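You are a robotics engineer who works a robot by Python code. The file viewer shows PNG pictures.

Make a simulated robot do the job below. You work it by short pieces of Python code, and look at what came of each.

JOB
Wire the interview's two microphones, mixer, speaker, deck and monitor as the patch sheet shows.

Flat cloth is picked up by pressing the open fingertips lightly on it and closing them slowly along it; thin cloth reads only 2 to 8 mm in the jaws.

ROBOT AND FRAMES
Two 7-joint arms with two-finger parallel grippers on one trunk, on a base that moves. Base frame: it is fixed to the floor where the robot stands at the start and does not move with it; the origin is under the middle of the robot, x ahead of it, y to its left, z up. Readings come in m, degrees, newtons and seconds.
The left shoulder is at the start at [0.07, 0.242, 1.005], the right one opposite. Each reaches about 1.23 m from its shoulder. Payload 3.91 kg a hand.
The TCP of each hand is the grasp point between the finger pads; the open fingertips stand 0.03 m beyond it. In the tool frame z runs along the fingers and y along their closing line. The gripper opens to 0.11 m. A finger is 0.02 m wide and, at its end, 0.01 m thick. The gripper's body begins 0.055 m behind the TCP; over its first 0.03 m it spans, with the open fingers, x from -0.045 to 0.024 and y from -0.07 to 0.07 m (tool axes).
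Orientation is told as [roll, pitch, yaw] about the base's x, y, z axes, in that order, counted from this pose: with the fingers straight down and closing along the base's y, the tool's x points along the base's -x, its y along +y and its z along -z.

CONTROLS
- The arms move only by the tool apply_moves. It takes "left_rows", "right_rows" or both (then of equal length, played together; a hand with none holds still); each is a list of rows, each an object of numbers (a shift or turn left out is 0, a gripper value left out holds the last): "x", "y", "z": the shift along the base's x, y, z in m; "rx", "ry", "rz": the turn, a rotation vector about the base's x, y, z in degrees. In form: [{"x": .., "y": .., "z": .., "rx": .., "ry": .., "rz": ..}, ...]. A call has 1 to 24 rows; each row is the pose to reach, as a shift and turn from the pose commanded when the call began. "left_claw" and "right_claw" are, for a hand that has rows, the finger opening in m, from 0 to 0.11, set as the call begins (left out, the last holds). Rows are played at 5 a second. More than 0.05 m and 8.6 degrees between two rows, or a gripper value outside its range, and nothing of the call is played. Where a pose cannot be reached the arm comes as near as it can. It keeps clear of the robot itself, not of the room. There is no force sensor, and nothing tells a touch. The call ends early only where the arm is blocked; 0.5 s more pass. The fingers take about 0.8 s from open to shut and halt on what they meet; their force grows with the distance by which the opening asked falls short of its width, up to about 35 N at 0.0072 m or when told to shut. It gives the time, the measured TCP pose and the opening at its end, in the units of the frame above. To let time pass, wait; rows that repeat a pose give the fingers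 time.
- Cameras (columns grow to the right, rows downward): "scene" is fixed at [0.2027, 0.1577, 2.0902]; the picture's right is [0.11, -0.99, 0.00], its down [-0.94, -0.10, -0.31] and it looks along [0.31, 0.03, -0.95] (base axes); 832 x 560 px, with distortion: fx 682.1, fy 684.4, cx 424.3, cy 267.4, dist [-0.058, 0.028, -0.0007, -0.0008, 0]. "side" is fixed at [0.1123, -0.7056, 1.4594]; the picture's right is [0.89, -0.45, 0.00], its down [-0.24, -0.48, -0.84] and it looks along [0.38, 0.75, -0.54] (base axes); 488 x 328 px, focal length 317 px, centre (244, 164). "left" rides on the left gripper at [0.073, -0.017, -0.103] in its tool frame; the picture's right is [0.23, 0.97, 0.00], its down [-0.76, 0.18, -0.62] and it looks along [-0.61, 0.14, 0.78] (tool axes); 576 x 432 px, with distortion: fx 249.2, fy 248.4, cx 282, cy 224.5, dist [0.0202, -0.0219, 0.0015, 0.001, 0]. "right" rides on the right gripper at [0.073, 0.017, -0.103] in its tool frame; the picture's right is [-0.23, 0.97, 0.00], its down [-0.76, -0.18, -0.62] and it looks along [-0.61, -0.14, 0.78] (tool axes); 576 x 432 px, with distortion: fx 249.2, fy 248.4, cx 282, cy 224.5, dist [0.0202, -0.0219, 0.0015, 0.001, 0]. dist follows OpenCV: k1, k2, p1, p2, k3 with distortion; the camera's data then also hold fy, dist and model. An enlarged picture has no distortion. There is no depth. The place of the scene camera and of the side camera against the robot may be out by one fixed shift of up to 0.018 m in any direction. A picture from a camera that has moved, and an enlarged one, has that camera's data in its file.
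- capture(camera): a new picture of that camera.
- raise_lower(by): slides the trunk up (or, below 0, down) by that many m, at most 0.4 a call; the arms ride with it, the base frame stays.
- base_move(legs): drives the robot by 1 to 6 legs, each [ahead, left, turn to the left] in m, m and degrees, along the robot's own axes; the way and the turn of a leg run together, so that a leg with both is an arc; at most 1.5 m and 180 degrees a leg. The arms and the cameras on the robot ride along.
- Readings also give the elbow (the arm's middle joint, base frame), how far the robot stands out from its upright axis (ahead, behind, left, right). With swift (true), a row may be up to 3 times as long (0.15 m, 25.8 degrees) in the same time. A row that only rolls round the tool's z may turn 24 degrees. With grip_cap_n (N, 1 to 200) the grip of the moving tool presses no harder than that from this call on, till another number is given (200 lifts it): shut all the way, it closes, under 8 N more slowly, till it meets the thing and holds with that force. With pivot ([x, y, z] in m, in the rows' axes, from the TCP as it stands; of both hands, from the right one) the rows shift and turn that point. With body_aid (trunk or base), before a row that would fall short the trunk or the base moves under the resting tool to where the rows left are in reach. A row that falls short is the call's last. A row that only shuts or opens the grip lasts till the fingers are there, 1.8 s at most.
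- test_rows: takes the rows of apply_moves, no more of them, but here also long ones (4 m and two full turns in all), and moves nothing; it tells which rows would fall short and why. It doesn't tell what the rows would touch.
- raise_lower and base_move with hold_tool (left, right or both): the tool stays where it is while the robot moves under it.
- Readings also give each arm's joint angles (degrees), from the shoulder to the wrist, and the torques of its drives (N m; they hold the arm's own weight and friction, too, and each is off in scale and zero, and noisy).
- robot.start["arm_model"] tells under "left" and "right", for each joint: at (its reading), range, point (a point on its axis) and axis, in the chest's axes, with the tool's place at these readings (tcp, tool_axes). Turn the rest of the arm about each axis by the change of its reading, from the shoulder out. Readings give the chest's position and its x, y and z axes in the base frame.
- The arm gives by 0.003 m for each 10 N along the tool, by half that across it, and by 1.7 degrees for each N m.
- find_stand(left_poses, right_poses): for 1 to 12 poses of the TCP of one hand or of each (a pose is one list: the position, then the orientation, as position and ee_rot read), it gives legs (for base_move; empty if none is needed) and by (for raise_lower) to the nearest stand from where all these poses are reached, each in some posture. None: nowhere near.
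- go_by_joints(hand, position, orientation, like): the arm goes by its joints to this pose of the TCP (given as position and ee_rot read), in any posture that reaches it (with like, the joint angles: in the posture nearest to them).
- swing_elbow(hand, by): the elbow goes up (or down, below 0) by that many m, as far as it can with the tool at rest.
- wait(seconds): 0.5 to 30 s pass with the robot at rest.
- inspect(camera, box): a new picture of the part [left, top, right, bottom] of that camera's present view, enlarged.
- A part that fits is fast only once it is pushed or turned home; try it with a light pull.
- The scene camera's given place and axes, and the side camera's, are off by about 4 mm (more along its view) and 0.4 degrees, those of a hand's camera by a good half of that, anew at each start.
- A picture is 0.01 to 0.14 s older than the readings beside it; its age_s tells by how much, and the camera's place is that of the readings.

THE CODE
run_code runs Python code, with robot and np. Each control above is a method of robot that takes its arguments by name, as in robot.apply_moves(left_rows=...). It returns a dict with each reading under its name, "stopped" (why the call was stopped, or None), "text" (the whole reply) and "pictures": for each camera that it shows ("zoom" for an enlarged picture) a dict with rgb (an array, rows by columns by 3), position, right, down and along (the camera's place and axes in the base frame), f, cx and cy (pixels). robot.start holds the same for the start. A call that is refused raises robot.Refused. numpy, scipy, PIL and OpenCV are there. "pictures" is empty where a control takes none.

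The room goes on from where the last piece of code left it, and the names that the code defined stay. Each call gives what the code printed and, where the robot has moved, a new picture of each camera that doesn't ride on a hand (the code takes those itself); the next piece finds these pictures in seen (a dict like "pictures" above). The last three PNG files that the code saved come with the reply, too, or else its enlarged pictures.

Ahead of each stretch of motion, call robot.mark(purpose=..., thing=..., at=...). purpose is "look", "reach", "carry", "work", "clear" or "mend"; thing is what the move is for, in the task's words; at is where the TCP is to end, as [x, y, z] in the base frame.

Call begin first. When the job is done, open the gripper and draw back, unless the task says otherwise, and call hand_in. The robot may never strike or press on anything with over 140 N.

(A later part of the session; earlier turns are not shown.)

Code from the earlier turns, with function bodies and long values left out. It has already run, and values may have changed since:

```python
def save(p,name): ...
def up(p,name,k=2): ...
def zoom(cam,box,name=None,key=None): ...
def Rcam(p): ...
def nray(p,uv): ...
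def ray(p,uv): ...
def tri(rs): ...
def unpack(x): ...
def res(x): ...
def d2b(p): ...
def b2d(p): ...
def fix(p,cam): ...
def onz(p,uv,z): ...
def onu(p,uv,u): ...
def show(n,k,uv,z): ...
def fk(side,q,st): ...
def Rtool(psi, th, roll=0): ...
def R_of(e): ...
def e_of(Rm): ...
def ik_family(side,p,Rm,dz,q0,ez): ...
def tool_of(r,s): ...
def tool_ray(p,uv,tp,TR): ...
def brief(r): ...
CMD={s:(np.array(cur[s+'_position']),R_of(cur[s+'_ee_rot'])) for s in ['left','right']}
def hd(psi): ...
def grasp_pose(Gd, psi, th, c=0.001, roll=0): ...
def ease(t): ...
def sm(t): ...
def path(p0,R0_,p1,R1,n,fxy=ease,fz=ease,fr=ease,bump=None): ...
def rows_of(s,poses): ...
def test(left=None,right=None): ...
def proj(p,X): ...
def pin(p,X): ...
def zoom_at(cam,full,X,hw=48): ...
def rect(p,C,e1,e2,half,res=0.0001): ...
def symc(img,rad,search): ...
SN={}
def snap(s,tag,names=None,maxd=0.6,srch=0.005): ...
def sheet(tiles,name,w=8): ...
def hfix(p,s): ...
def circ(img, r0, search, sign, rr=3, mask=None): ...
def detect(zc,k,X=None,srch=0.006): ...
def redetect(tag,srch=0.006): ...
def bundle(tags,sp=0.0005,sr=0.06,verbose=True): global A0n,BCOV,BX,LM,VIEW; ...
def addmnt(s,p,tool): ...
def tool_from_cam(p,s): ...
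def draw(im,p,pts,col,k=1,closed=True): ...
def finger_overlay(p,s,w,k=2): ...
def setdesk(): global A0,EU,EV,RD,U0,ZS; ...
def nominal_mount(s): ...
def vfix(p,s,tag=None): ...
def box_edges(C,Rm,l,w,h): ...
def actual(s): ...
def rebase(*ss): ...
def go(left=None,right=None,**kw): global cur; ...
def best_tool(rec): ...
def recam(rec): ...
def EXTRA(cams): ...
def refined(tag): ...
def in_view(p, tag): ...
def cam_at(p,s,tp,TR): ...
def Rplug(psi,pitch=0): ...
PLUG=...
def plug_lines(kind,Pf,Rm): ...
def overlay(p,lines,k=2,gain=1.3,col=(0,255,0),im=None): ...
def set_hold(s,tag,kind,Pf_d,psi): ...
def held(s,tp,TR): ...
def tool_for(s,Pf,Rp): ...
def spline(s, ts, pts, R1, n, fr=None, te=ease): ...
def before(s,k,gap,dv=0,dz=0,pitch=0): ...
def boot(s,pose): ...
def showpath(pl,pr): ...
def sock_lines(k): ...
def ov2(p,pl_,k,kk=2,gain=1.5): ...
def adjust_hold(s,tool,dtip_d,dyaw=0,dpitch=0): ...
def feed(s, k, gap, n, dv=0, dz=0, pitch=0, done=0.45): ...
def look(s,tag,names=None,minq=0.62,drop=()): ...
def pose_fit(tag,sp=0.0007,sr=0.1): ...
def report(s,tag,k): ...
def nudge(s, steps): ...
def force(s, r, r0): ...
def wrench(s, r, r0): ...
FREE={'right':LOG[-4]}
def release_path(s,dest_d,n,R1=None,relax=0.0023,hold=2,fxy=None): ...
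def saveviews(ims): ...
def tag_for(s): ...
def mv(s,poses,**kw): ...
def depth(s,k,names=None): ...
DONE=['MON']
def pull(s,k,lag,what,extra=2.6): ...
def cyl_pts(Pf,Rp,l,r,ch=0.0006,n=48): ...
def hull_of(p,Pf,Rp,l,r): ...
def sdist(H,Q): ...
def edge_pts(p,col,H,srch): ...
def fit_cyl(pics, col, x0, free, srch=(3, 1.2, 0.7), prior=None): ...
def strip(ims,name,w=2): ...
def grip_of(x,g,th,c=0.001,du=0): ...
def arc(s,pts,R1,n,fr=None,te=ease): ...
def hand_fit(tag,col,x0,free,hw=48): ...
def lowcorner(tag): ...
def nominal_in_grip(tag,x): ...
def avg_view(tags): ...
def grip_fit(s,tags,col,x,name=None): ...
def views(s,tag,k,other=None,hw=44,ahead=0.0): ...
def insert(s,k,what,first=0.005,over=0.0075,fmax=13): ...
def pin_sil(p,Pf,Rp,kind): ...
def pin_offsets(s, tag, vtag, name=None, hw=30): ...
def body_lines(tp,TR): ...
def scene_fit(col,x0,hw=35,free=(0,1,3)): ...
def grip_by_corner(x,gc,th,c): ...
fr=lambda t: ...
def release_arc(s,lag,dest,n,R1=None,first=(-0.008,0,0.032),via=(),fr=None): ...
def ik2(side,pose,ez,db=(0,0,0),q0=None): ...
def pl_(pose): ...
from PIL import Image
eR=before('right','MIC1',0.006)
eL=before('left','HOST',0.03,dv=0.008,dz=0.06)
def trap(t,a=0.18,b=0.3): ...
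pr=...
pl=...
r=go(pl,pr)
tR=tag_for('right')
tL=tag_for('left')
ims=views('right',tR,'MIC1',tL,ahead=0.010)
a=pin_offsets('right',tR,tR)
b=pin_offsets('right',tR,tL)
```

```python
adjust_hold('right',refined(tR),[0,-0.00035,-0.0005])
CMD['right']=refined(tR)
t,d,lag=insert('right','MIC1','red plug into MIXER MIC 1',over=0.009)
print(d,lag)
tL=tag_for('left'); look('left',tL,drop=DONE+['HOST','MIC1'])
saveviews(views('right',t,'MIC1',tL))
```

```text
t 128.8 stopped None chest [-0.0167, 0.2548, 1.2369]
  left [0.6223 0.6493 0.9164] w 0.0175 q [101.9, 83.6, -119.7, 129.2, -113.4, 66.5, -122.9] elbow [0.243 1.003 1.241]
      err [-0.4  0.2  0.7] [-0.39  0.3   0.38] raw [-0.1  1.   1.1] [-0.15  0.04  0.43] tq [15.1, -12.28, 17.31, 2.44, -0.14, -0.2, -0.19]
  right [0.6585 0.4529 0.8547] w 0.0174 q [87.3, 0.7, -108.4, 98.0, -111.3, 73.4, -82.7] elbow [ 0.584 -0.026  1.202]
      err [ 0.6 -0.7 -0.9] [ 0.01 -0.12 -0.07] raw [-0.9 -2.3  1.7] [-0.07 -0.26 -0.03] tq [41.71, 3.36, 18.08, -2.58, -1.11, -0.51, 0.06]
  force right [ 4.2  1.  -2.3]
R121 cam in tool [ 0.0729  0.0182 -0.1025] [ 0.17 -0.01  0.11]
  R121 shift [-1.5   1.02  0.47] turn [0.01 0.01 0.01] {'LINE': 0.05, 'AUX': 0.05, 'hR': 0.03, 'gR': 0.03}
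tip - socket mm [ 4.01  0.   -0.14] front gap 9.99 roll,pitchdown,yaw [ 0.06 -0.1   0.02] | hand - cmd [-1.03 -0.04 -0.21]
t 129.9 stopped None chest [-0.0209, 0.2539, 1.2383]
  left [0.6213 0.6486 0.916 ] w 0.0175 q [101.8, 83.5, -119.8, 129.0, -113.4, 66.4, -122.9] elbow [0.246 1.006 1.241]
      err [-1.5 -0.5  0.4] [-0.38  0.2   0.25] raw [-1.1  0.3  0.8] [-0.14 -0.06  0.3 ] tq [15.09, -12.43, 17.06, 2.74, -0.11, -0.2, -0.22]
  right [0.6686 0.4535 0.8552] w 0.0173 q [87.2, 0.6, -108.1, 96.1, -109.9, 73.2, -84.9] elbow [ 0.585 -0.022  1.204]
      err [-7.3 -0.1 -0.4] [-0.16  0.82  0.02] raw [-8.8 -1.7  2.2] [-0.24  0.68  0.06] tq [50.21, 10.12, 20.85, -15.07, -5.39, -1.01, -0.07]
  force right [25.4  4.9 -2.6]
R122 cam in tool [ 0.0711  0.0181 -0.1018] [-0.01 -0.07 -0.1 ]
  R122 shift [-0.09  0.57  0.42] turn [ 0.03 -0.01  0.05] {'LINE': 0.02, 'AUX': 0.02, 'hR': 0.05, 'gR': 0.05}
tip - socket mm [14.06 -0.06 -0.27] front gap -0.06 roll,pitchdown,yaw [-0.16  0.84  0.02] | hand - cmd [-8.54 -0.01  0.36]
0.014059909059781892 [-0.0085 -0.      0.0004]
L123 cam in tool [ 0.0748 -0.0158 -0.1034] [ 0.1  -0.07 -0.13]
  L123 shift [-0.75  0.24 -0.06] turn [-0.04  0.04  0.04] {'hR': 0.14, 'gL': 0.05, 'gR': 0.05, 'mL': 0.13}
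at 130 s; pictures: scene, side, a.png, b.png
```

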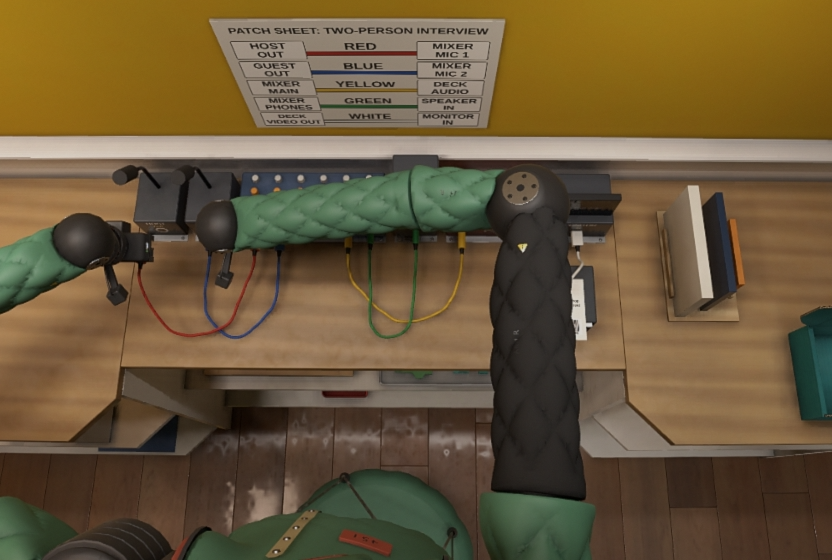

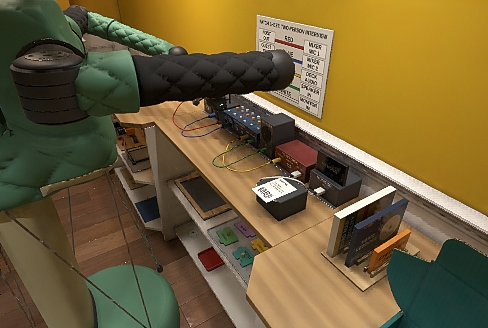

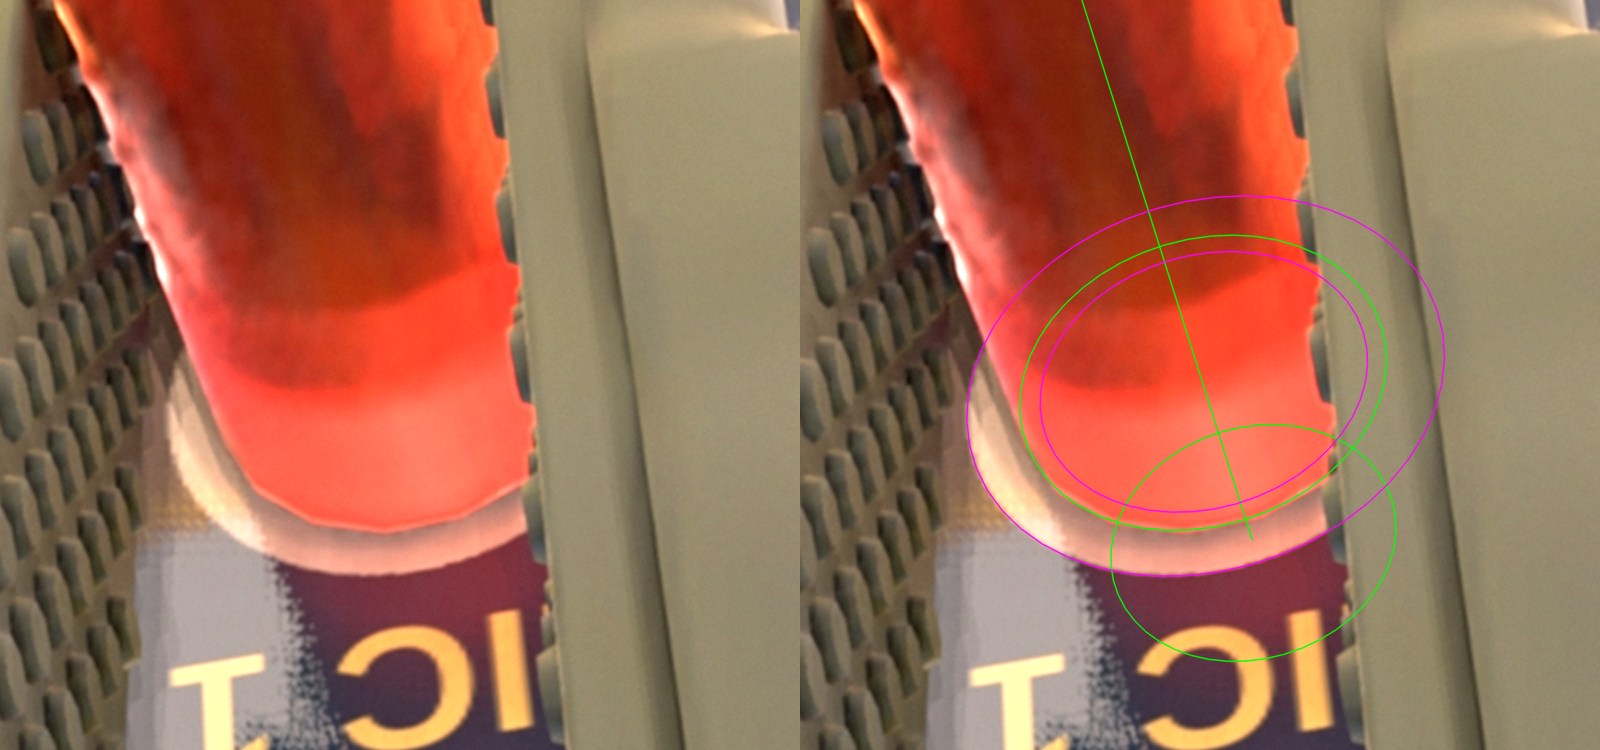

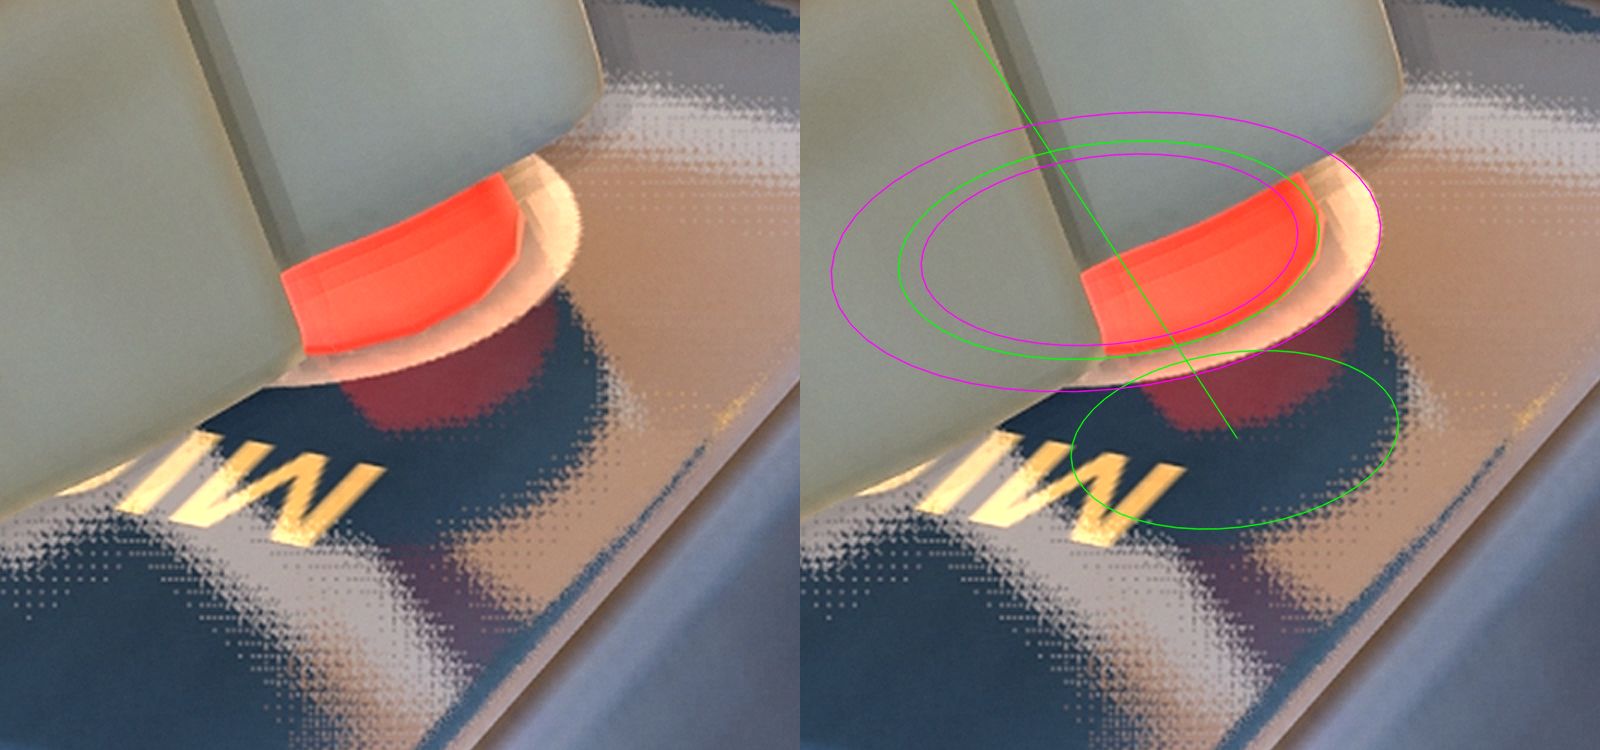

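```python
t,d,lag=pull('right','MIC1',lag,'red plug in MIXER MIC 1',extra=3.2)
print(d,lag)
tL=tag_for('left'); look('left',tL,drop=DONE+['HOST','MIC1'])
saveviews(views('right',t,'MIC1',tL))
```

```text
t 130.7 stopped None chest [-0.0156, 0.2558, 1.2376]
  left [0.6233 0.6495 0.9151] w 0.0175 q [101.8, 83.6, -119.8, 129.2, -113.4, 66.4, -122.8] elbow [0.245 1.006 1.24 ]
      err [ 0.6  0.4 -0.6] [-0.36  0.23  0.29] raw [ 0.9  1.2 -0.2] [-0.11 -0.02  0.34] tq [15.62, -10.97, 17.75, 2.81, -0.29, -0.14, -0.1]
  right [0.6684 0.454  0.8553] w 0.0173 q [87.4, 0.7, -108.3, 97.1, -111.2, 73.2, -83.6] elbow [ 0.583 -0.028  1.205]
      err [ 4.3  0.4 -0.2] [ 0.02 -0.2  -0.02] raw [ 2.8 -1.2  2.4] [-0.05 -0.34  0.02] tq [40.02, 1.05, 16.67, 1.37, 0.3, -0.57, 0.02]
  force right [-2.6  0.3 -2.5]
R124 cam in tool [ 0.0714  0.0183 -0.1031] [ 0.02 -0.09 -0.03]
  R124 shift [-0.68  0.1   0.3 ] turn [0.02 0.01 0.01] {'LINE': 0.02, 'AUX': 0.02, 'hR': 0.06, 'gR': 0.05}
tip - socket mm [13.99 -0.14 -0.15] front gap 0.01 roll,pitchdown,yaw [ 0.02 -0.14 -0.01] | hand - cmd [ 2.71 -0.14 -0.26]
0.013989482645124127 [ 0.0027 -0.0001 -0.0003]
L125 cam in tool [ 0.0729 -0.0168 -0.1041] [ 0.07 -0.14 -0.16]
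  L125 shift [-0.16 -0.66  0.22] turn [-0.09 -0.01  0.  ] {'hR': 0.06, 'gL': 0.06, 'gR': 0.09, 'mL': 0.11}
at 131 s; pictures: scene, side, a.png, b.png
```

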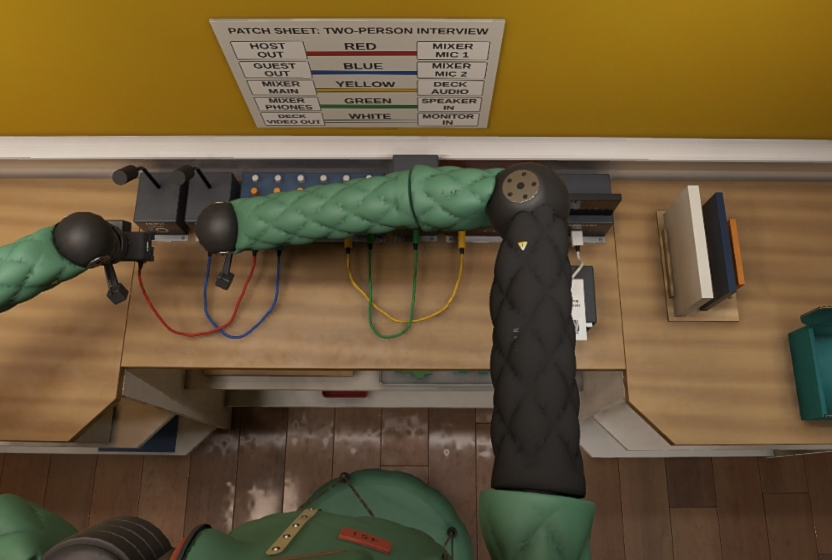

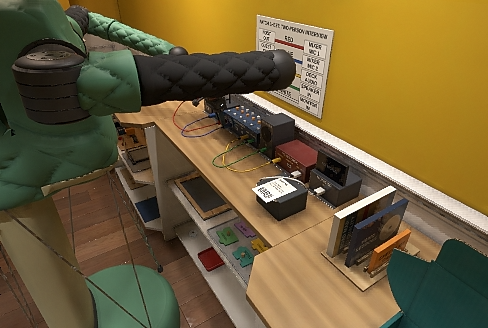

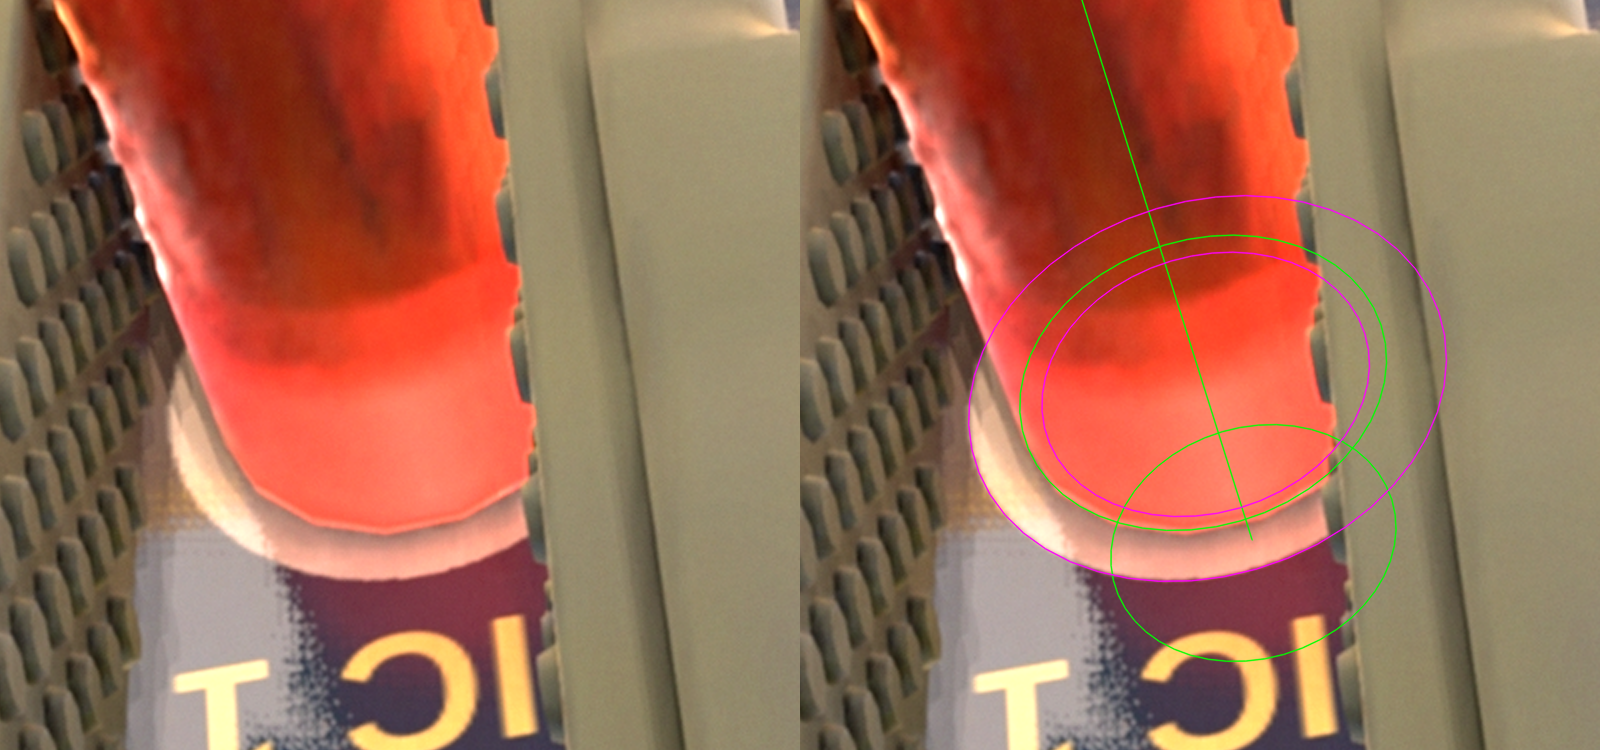

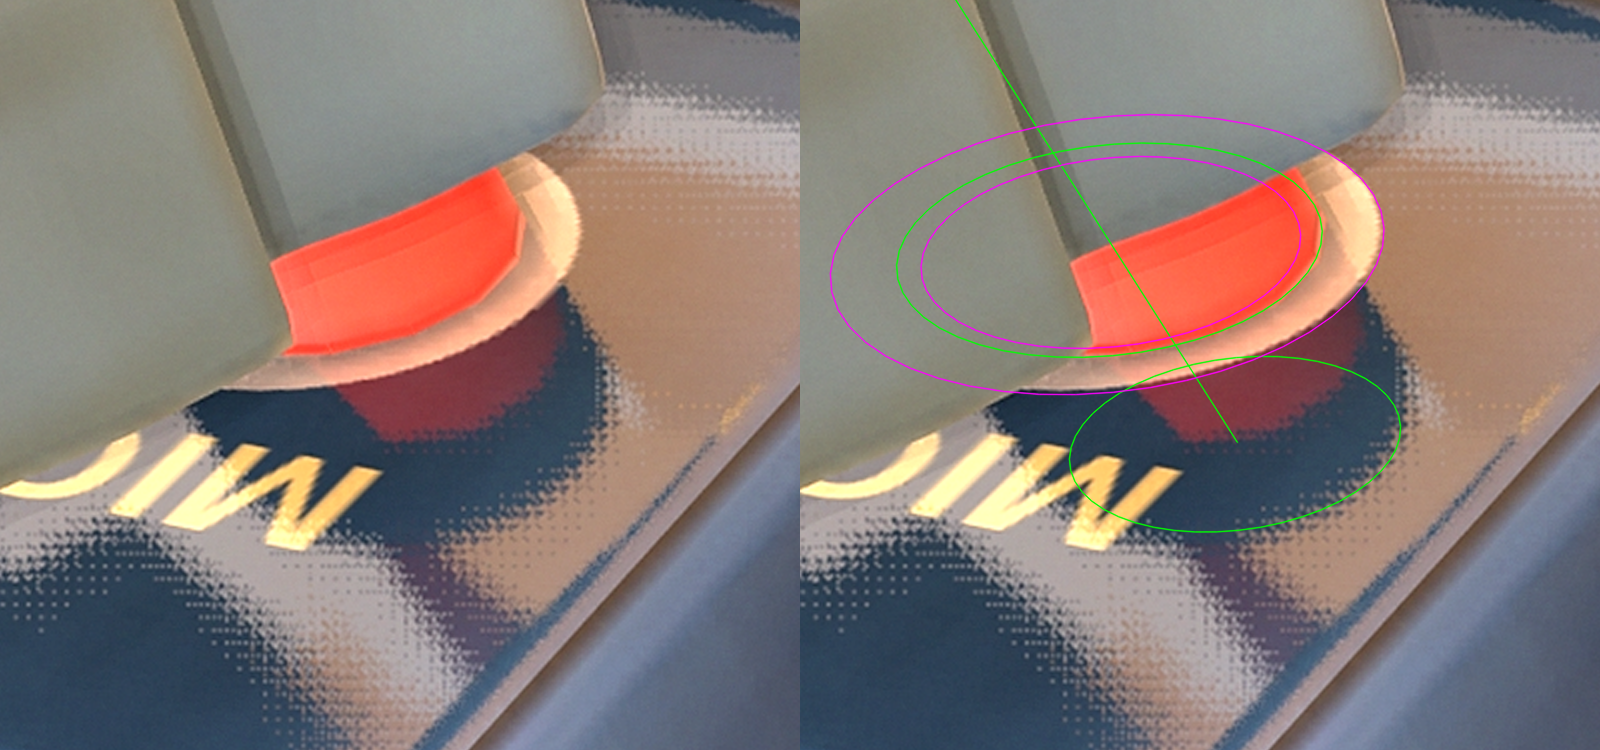

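```python
DONE.append('MIC1')
pr=release_arc('right',lag,[0.61,0.44,0.945],8)
eL=before('left','HOST',0.006)
off=refined(tL)[0]-CMD['left'][0]; print(b2d(off))
pl=path(CMD['left'][0],CMD['left'][1],eL[0],eL[1],8,fxy=ease,fz=lambda t:ease(min(1,t/0.9)))
for a,b in zip(pl,pr): print(np.round(b2d(a[0]),4),np.round(b2d(b[0]),4))
tt=test(pl,pr)
assert 'every row' in tt['text']
robot.mark(purpose='carry',thing='red plug to HOST OUT (right hand lets go of the plug in MIC 1)',at=list(eL[0]))
r=go(pl,pr,right_claw=0.032)
FREE['left']=r
tL=tag_for('left'); look('left',tL,drop=DONE+['HOST']); report('left',tL,'HOST')
tR=tag_for('right'); look('right',tR,drop=DONE+['HOST'])
ims=views('left',tL,'HOST',tR,ahead=0.010); saveviews(ims)
a=pin_offsets('left',tL,tL); b=pin_offsets('left',tL,tR)
Image.fromarray(np.hstack([a,b])).save('c.png')
```

```text
[ 0.0004 -0.0006 -0.001 ]
[0.6248 0.6485 0.9099] [0.6669 0.4536 0.8556]
[0.6276 0.6475 0.9017] [0.6669 0.4536 0.8556]
[0.6311 0.6464 0.8919] [0.6646 0.4537 0.8687]
[0.6348 0.6452 0.8815] [0.6589 0.4536 0.8874]
[0.6385 0.6439 0.8715] [0.6486 0.452  0.9074]
[0.6419 0.6428 0.8629] [0.6346 0.448  0.9248]
[0.6447 0.6418 0.8566] [0.6205 0.4435 0.9375]
[0.6468 0.6412 0.8557] [0.61  0.44  0.945]
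every row is in reach
t 132.8 stopped None chest [-0.0156, 0.2554, 1.2374]
  left [0.6467 0.6397 0.8564] w 0.0175 q [96.1, 78.6, -120.8, 124.4, -117.4, 60.6, -119.8] elbow [0.29  0.991 1.231]
      err [-0.  -1.5  0.7] [-0.47  0.35  0.32] raw [ 0.3 -0.6  1.1] [-0.23  0.1   0.37] tq [17.41, -6.42, 17.29, 3.39, -0.2, -0.21, -0.17]
  right [0.6121 0.4405 0.9427] w 0.0314 q [92.8, 3.1, -103.9, 107.3, -106.6, 78.5, -78.6] elbow [ 0.586 -0.048  1.257]
      err [ 2.1  0.5 -2.3] [0.02 0.26 0.04] raw [ 0.6 -1.   0.3] [-0.06  0.12  0.09] tq [40.98, 3.84, 18.58, -1.38, -0.39, -0.32, 0.05]
L126 cam in tool [ 0.0725 -0.0172 -0.1033] [ 0.17  0.08 -0.22]
  L126 shift [-0.13  0.31 -0.28] turn [-0.01  0.02  0.04] {'hR': 0.07, 'gL': 0.03, 'mL': 0.07}
tip - socket mm [-6.42 -0.91  0.06] front gap 20.42 roll,pitchdown,yaw [-0.41  0.31  0.31] | hand - cmd [-0.29 -0.98  0.3 ]
R127 cam in tool [ 0.0717  0.0165 -0.101 ] [ 0.03 -0.03  0.01]
  R127 shift [-0.46  0.09  0.98] turn [ 0.02 -0.02 -0.04] {'LINE': 0.05, 'AUX': 0.03, 'hR': 0.07, 'gL': 0.04, 'gR': 0.08, 'mL': 0.03, 'sL': 0.04}
L126 px/mm 31.8 n (desk) [-0.    0.99  0.16]
R127 px/mm 31.8 n (desk) [-0.    0.72  0.69]
at 133 s; pictures: scene, side, a.png, b.png, c.png
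```

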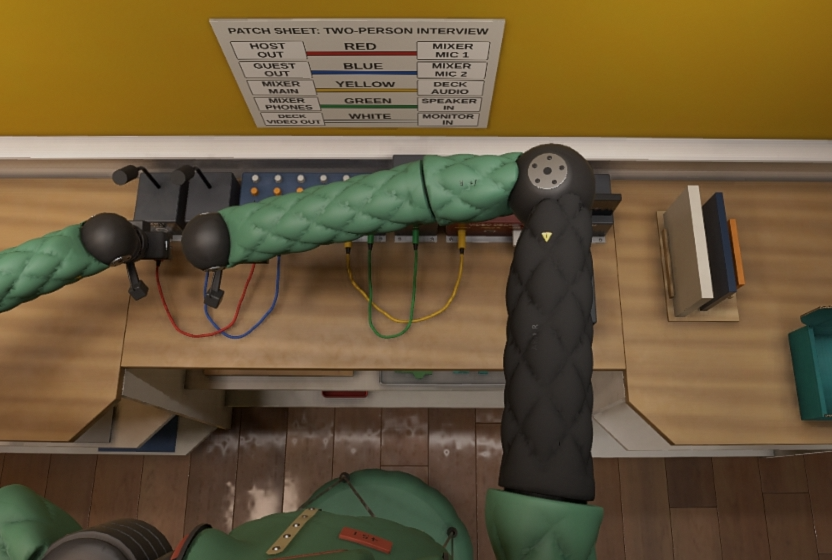

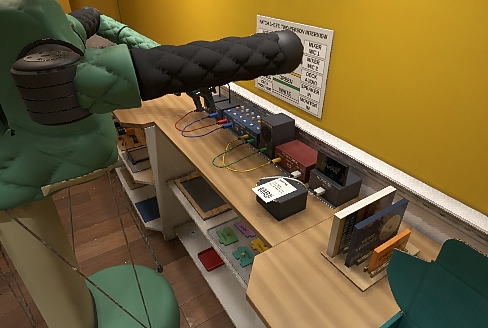

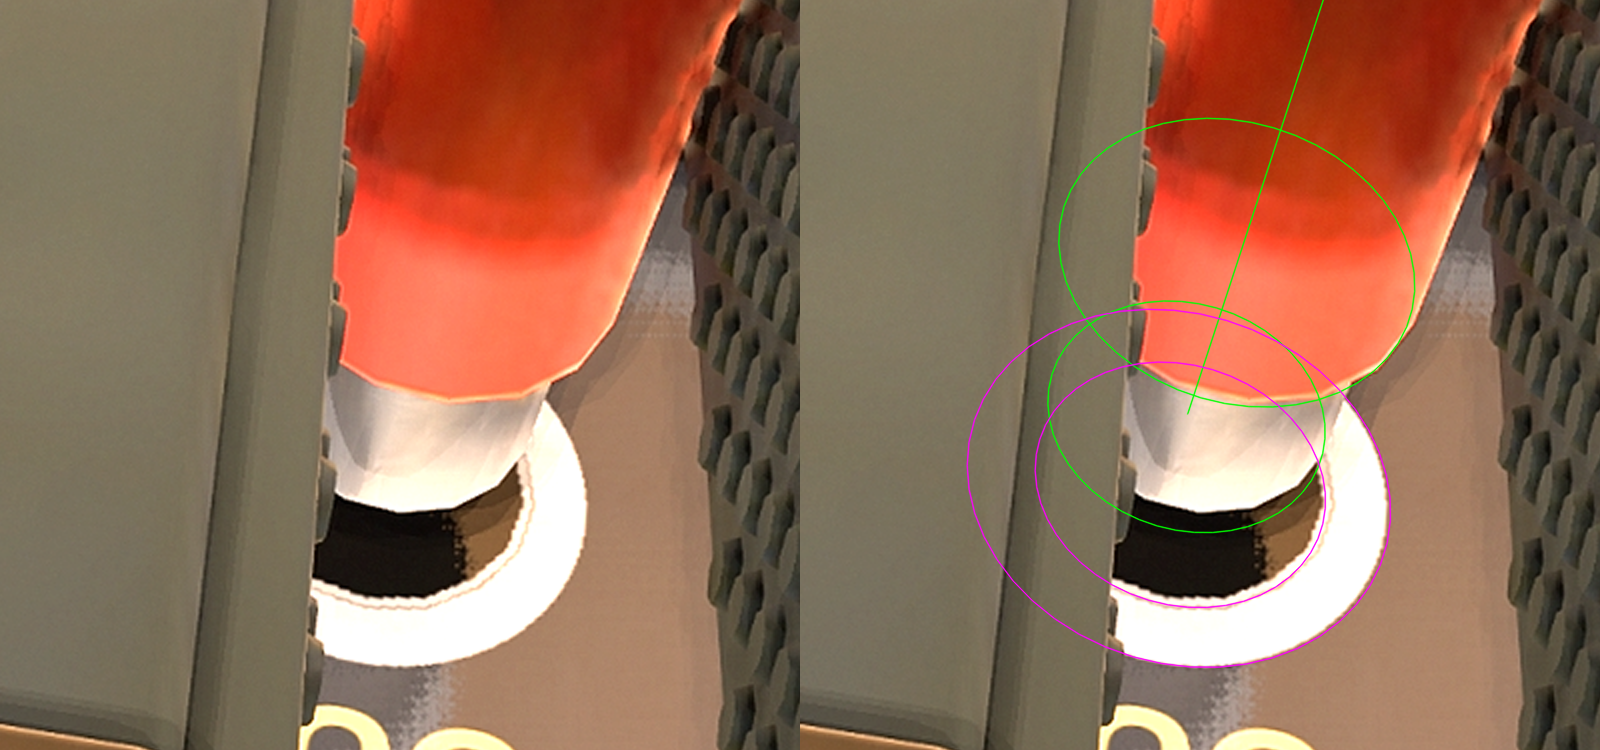

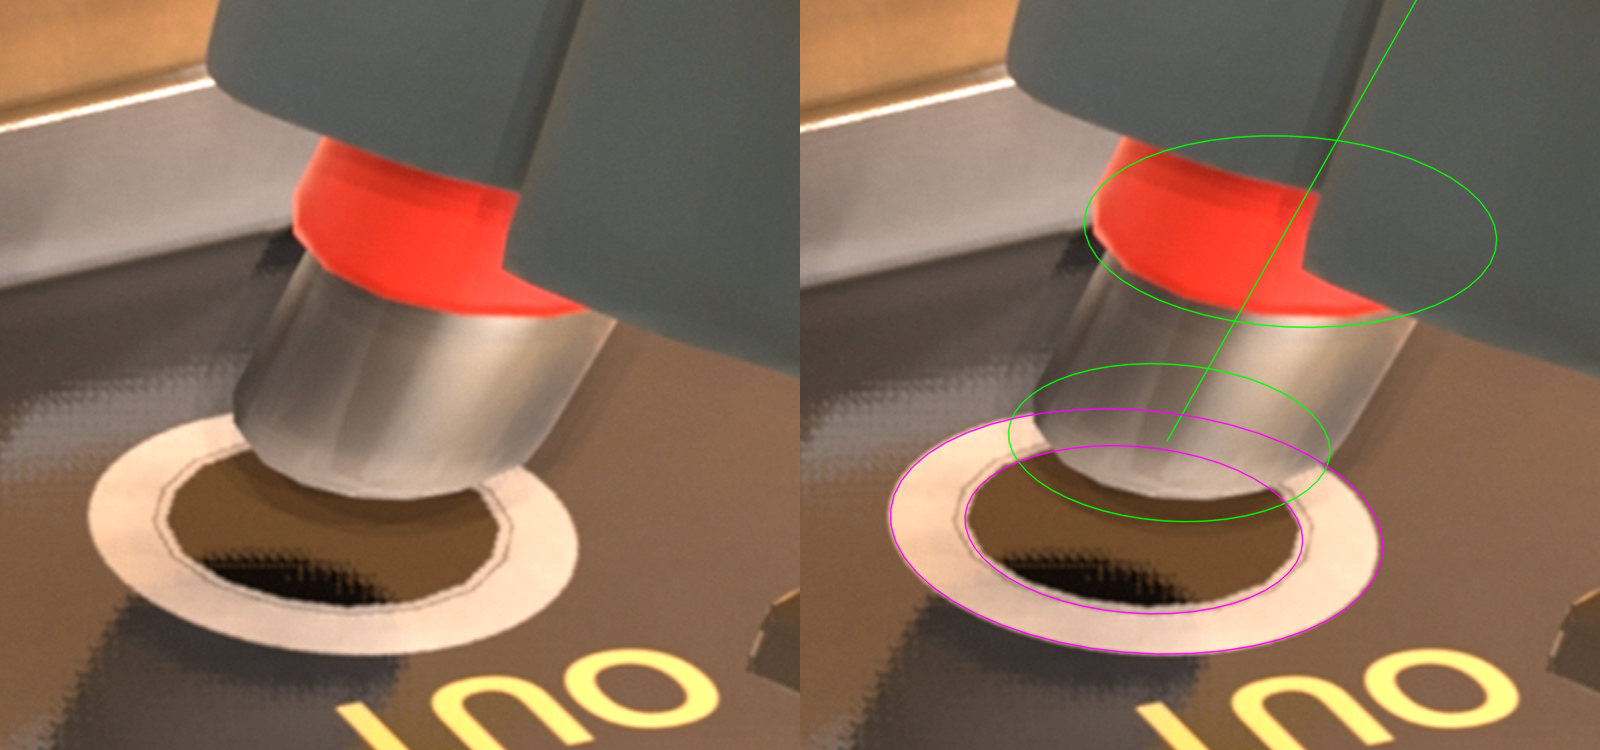

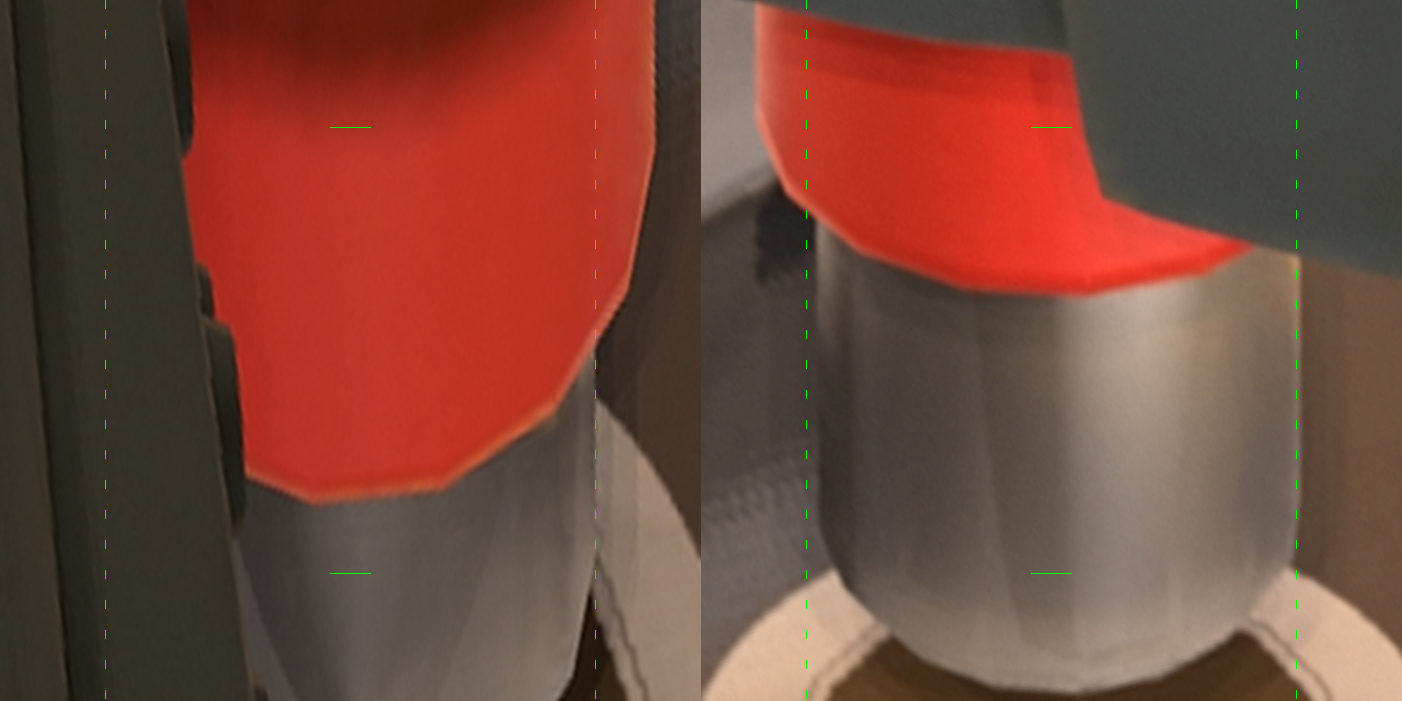

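```python
adjust_hold('left',refined(tL),[0,0.0002,0.0001])
CMD['left']=refined(tL)
t,d,lag=insert('left','HOST','red plug into HOST OUT',over=0.009)
print(d,lag)
tR=tag_for('right'); look('right',tR,drop=DONE+['HOST'])
saveviews(views('left',t,'HOST',tR))
```

```text
t 134.1 stopped None chest [-0.0156, 0.2553, 1.2374]
  left [0.6567 0.6409 0.8559] w 0.0175 q [95.9, 77.9, -120.5, 123.3, -117.2, 60.3, -120.7] elbow [0.297 0.987 1.234]
      err [-1.  -0.   0.3] [-0.1   0.03 -0.35] raw [-1.  -0.2  1. ] [-0.27  0.09  0.01] tq [19.08, -5.82, 18.05, 1.38, -0.58, -0.23, -0.15]
  right [0.6123 0.4402 0.943 ] w 0.0314 q [92.8, 3.1, -103.9, 107.3, -106.5, 78.5, -78.7] elbow [ 0.585 -0.047  1.256]
      err [ 2.3  0.2 -2. ] [-0.    0.29  0.04] raw [ 0.8 -1.4  0.6] [-0.08  0.15  0.08] tq [39.88, 2.65, 18.3, -1.29, -0.44, -0.41, 0.06]
  force left [1.8 1.1 0.5]
L128 cam in tool [ 0.0719 -0.0175 -0.1043] [ 0.13 -0.03 -0.06]
  L128 shift [0.05 0.04 0.29] turn [-0.02 -0.02  0.01] {'hR': 0.03, 'gL': 0.02, 'mL': 0.04}
tip - socket mm [ 3.65  0.01 -0.12] front gap 10.35 roll,pitchdown,yaw [-0.09  0.02 -0.32] | hand - cmd [-1.34  0.29 -0.1 ]
t 135.7 stopped None chest [-0.0186, 0.2548, 1.2381]
  left [0.6681 0.641  0.8564] w 0.0175 q [95.7, 76.5, -119.9, 121.4, -115.6, 60.3, -121.6] elbow [0.307 0.982 1.237]
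      err [-7.6  0.1  0.8] [ 0.01  0.54 -0.22] raw [-7.6 -0.   1.5] [-0.15  0.59  0.14] tq [23.84, -10.95, 24.26, -6.75, -3.07, -1.63, -0.18]
  right [0.6107 0.4414 0.9439] w 0.0314 q [92.7, 3.1, -103.9, 107.1, -106.5, 78.5, -78.9] elbow [ 0.584 -0.05   1.256]
      err [ 0.7  1.4 -1.1] [-0.08  0.23  0.03] raw [-0.8 -0.1  1.6] [-0.16  0.09  0.07] tq [39.53, 3.96, 17.93, -1.65, -0.41, -0.44, 0.03]
  force left [17.6  2.4 -1. ]
L129 cam in tool [ 0.0735 -0.017  -0.1043] [ 0.12 -0.23 -0.06]
  L129 shift [-0.2  -0.01 -0.12] turn [-0.    0.01 -0.  ] {'hR': 0.04, 'gL': 0.02}
tip - socket mm [15.1  -0.03 -0.56] front gap -1.1 roll,pitchdown,yaw [ 0.03  0.65 -0.2 ] | hand - cmd [-7.64  0.1  -0.07]
0.015096106050072958 [-0.0076  0.0001 -0.0001]
R130 cam in tool [ 0.0718  0.0184 -0.1016] [ 0.16 -0.06  0.09]
  R130 shift [-0.3   0.01  0.61] turn [ 0.03 -0.02 -0.06] {'LINE': 0.05, 'AUX': 0.03, 'hR': 0.01, 'gL': 0.1, 'gR': 0.04, 'mL': 0.08, 'sL': 0.02}
at 136 s; pictures: scene, side, a.png, b.png
```

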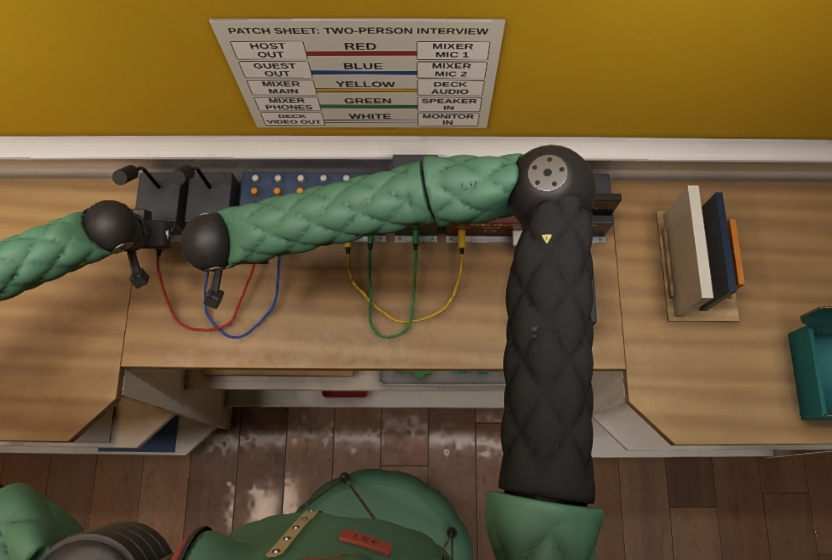

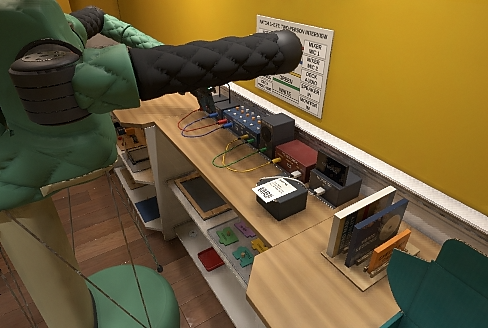

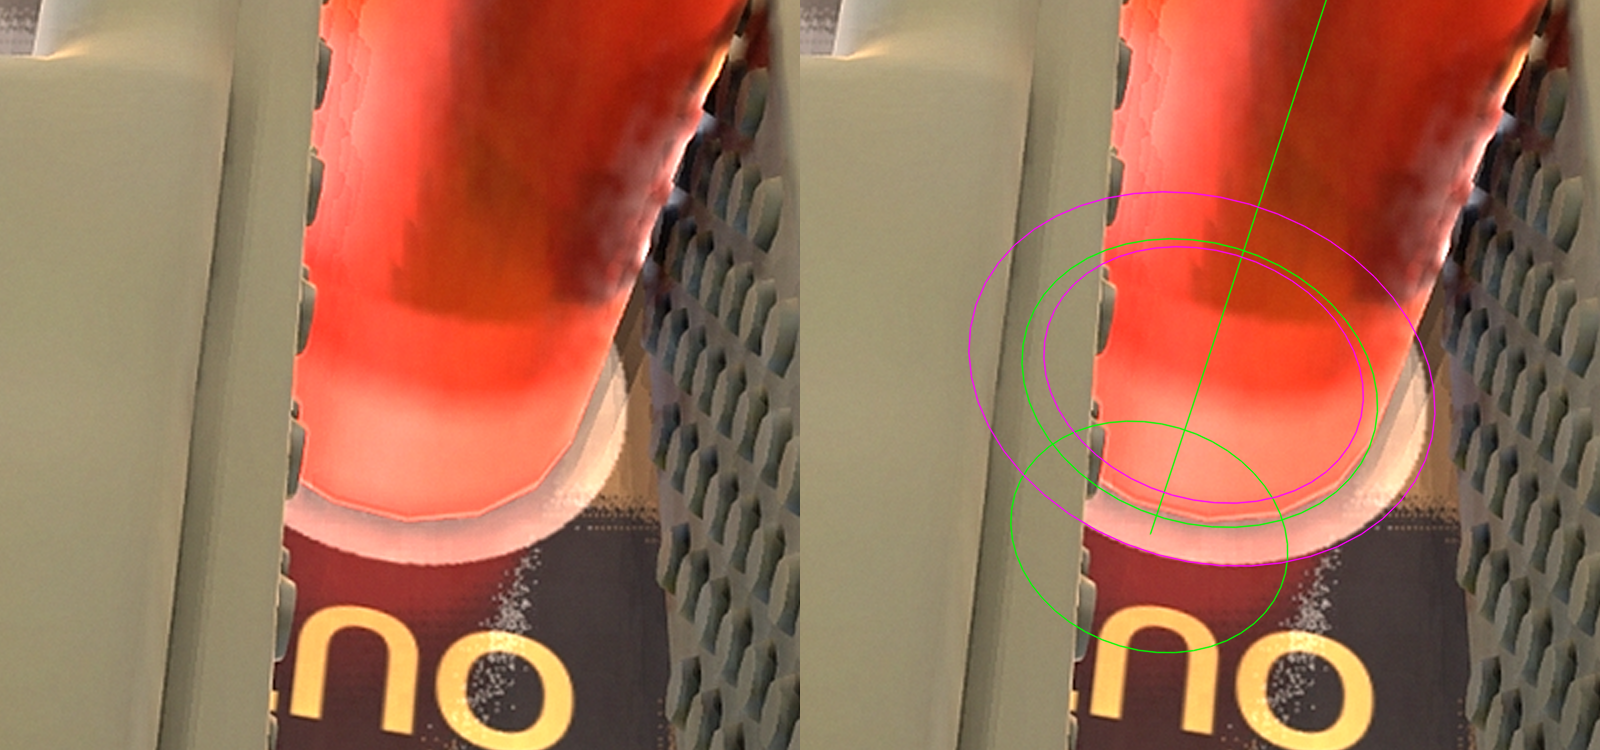

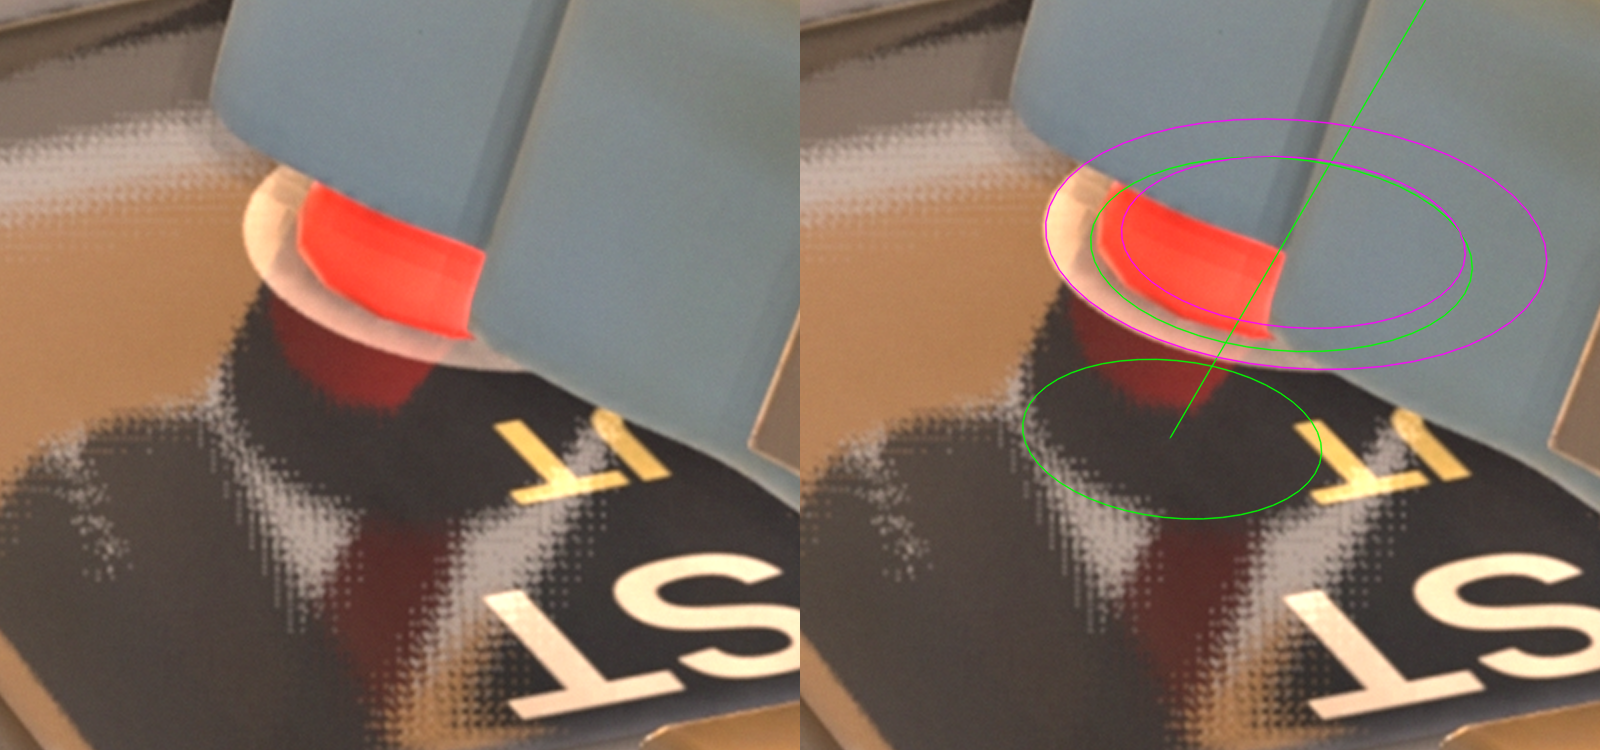

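```python
t,d,lag=pull('left','HOST',lag,'red plug in HOST OUT',extra=3.4)
print(d,lag)
tR=tag_for('right'); look('right',tR,drop=DONE+['HOST'])
saveviews(views('left',t,'HOST',tR))
```

```text
t 136.7 stopped None chest [-0.015, 0.255, 1.2379]
  left [0.6684 0.6417 0.8565] w 0.0175 q [97.0, 77.1, -121.6, 122.3, -117.1, 59.7, -120.5] elbow [0.303 0.986 1.237]
      err [3.7 0.7 0.9] [-0.08 -0.41 -0.24] raw [3.8 0.6 1.6] [-0.25 -0.35  0.11] tq [14.47, -4.63, 16.59, 7.06, 0.92, 0.44, -0.19]
  right [0.6132 0.4401 0.943 ] w 0.0314 q [92.8, 3.2, -103.9, 107.4, -106.6, 78.6, -78.6] elbow [ 0.587 -0.05   1.256]
      err [ 3.2  0.1 -2. ] [ 0.06  0.34 -0.  ] raw [ 1.7 -1.5  0.6] [-0.02  0.2   0.04] tq [40.35, 3.3, 18.11, -1.12, -0.55, -0.37, 0.09]
  force left [-7.8 -0.4  2.9]
L131 cam in tool [ 0.0727 -0.0165 -0.1049] [ 0.09 -0.18 -0.16]
  L131 shift [-0.89 -0.05 -0.27] turn [-0.03  0.04  0.01] {'hL': 0.05, 'hR': 0.04, 'gL': 0.02, 'mL': 0.04}
tip - socket mm [14.87  0.08 -0.31] front gap -0.87 roll,pitchdown,yaw [-0.08 -0.29 -0.27] | hand - cmd [ 2.78  0.32 -0.53]
0.014867614795434206 [ 0.0028  0.0003 -0.0005]
R132 cam in tool [ 0.0716  0.0172 -0.1022] [ 0.01 -0.05  0.06]
  R132 shift [-0.8   0.19  1.08] turn [-0.02 -0.01 -0.05] {'LINE': 0.06, 'AUX': 0.02, 'hR': 0.04, 'gL': 0.08, 'gR': 0.05, 'mL': 0.01, 'mR': 0.1, 'sL': 0.09}
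at 137 s; pictures: scene, side, a.png, b.png
```

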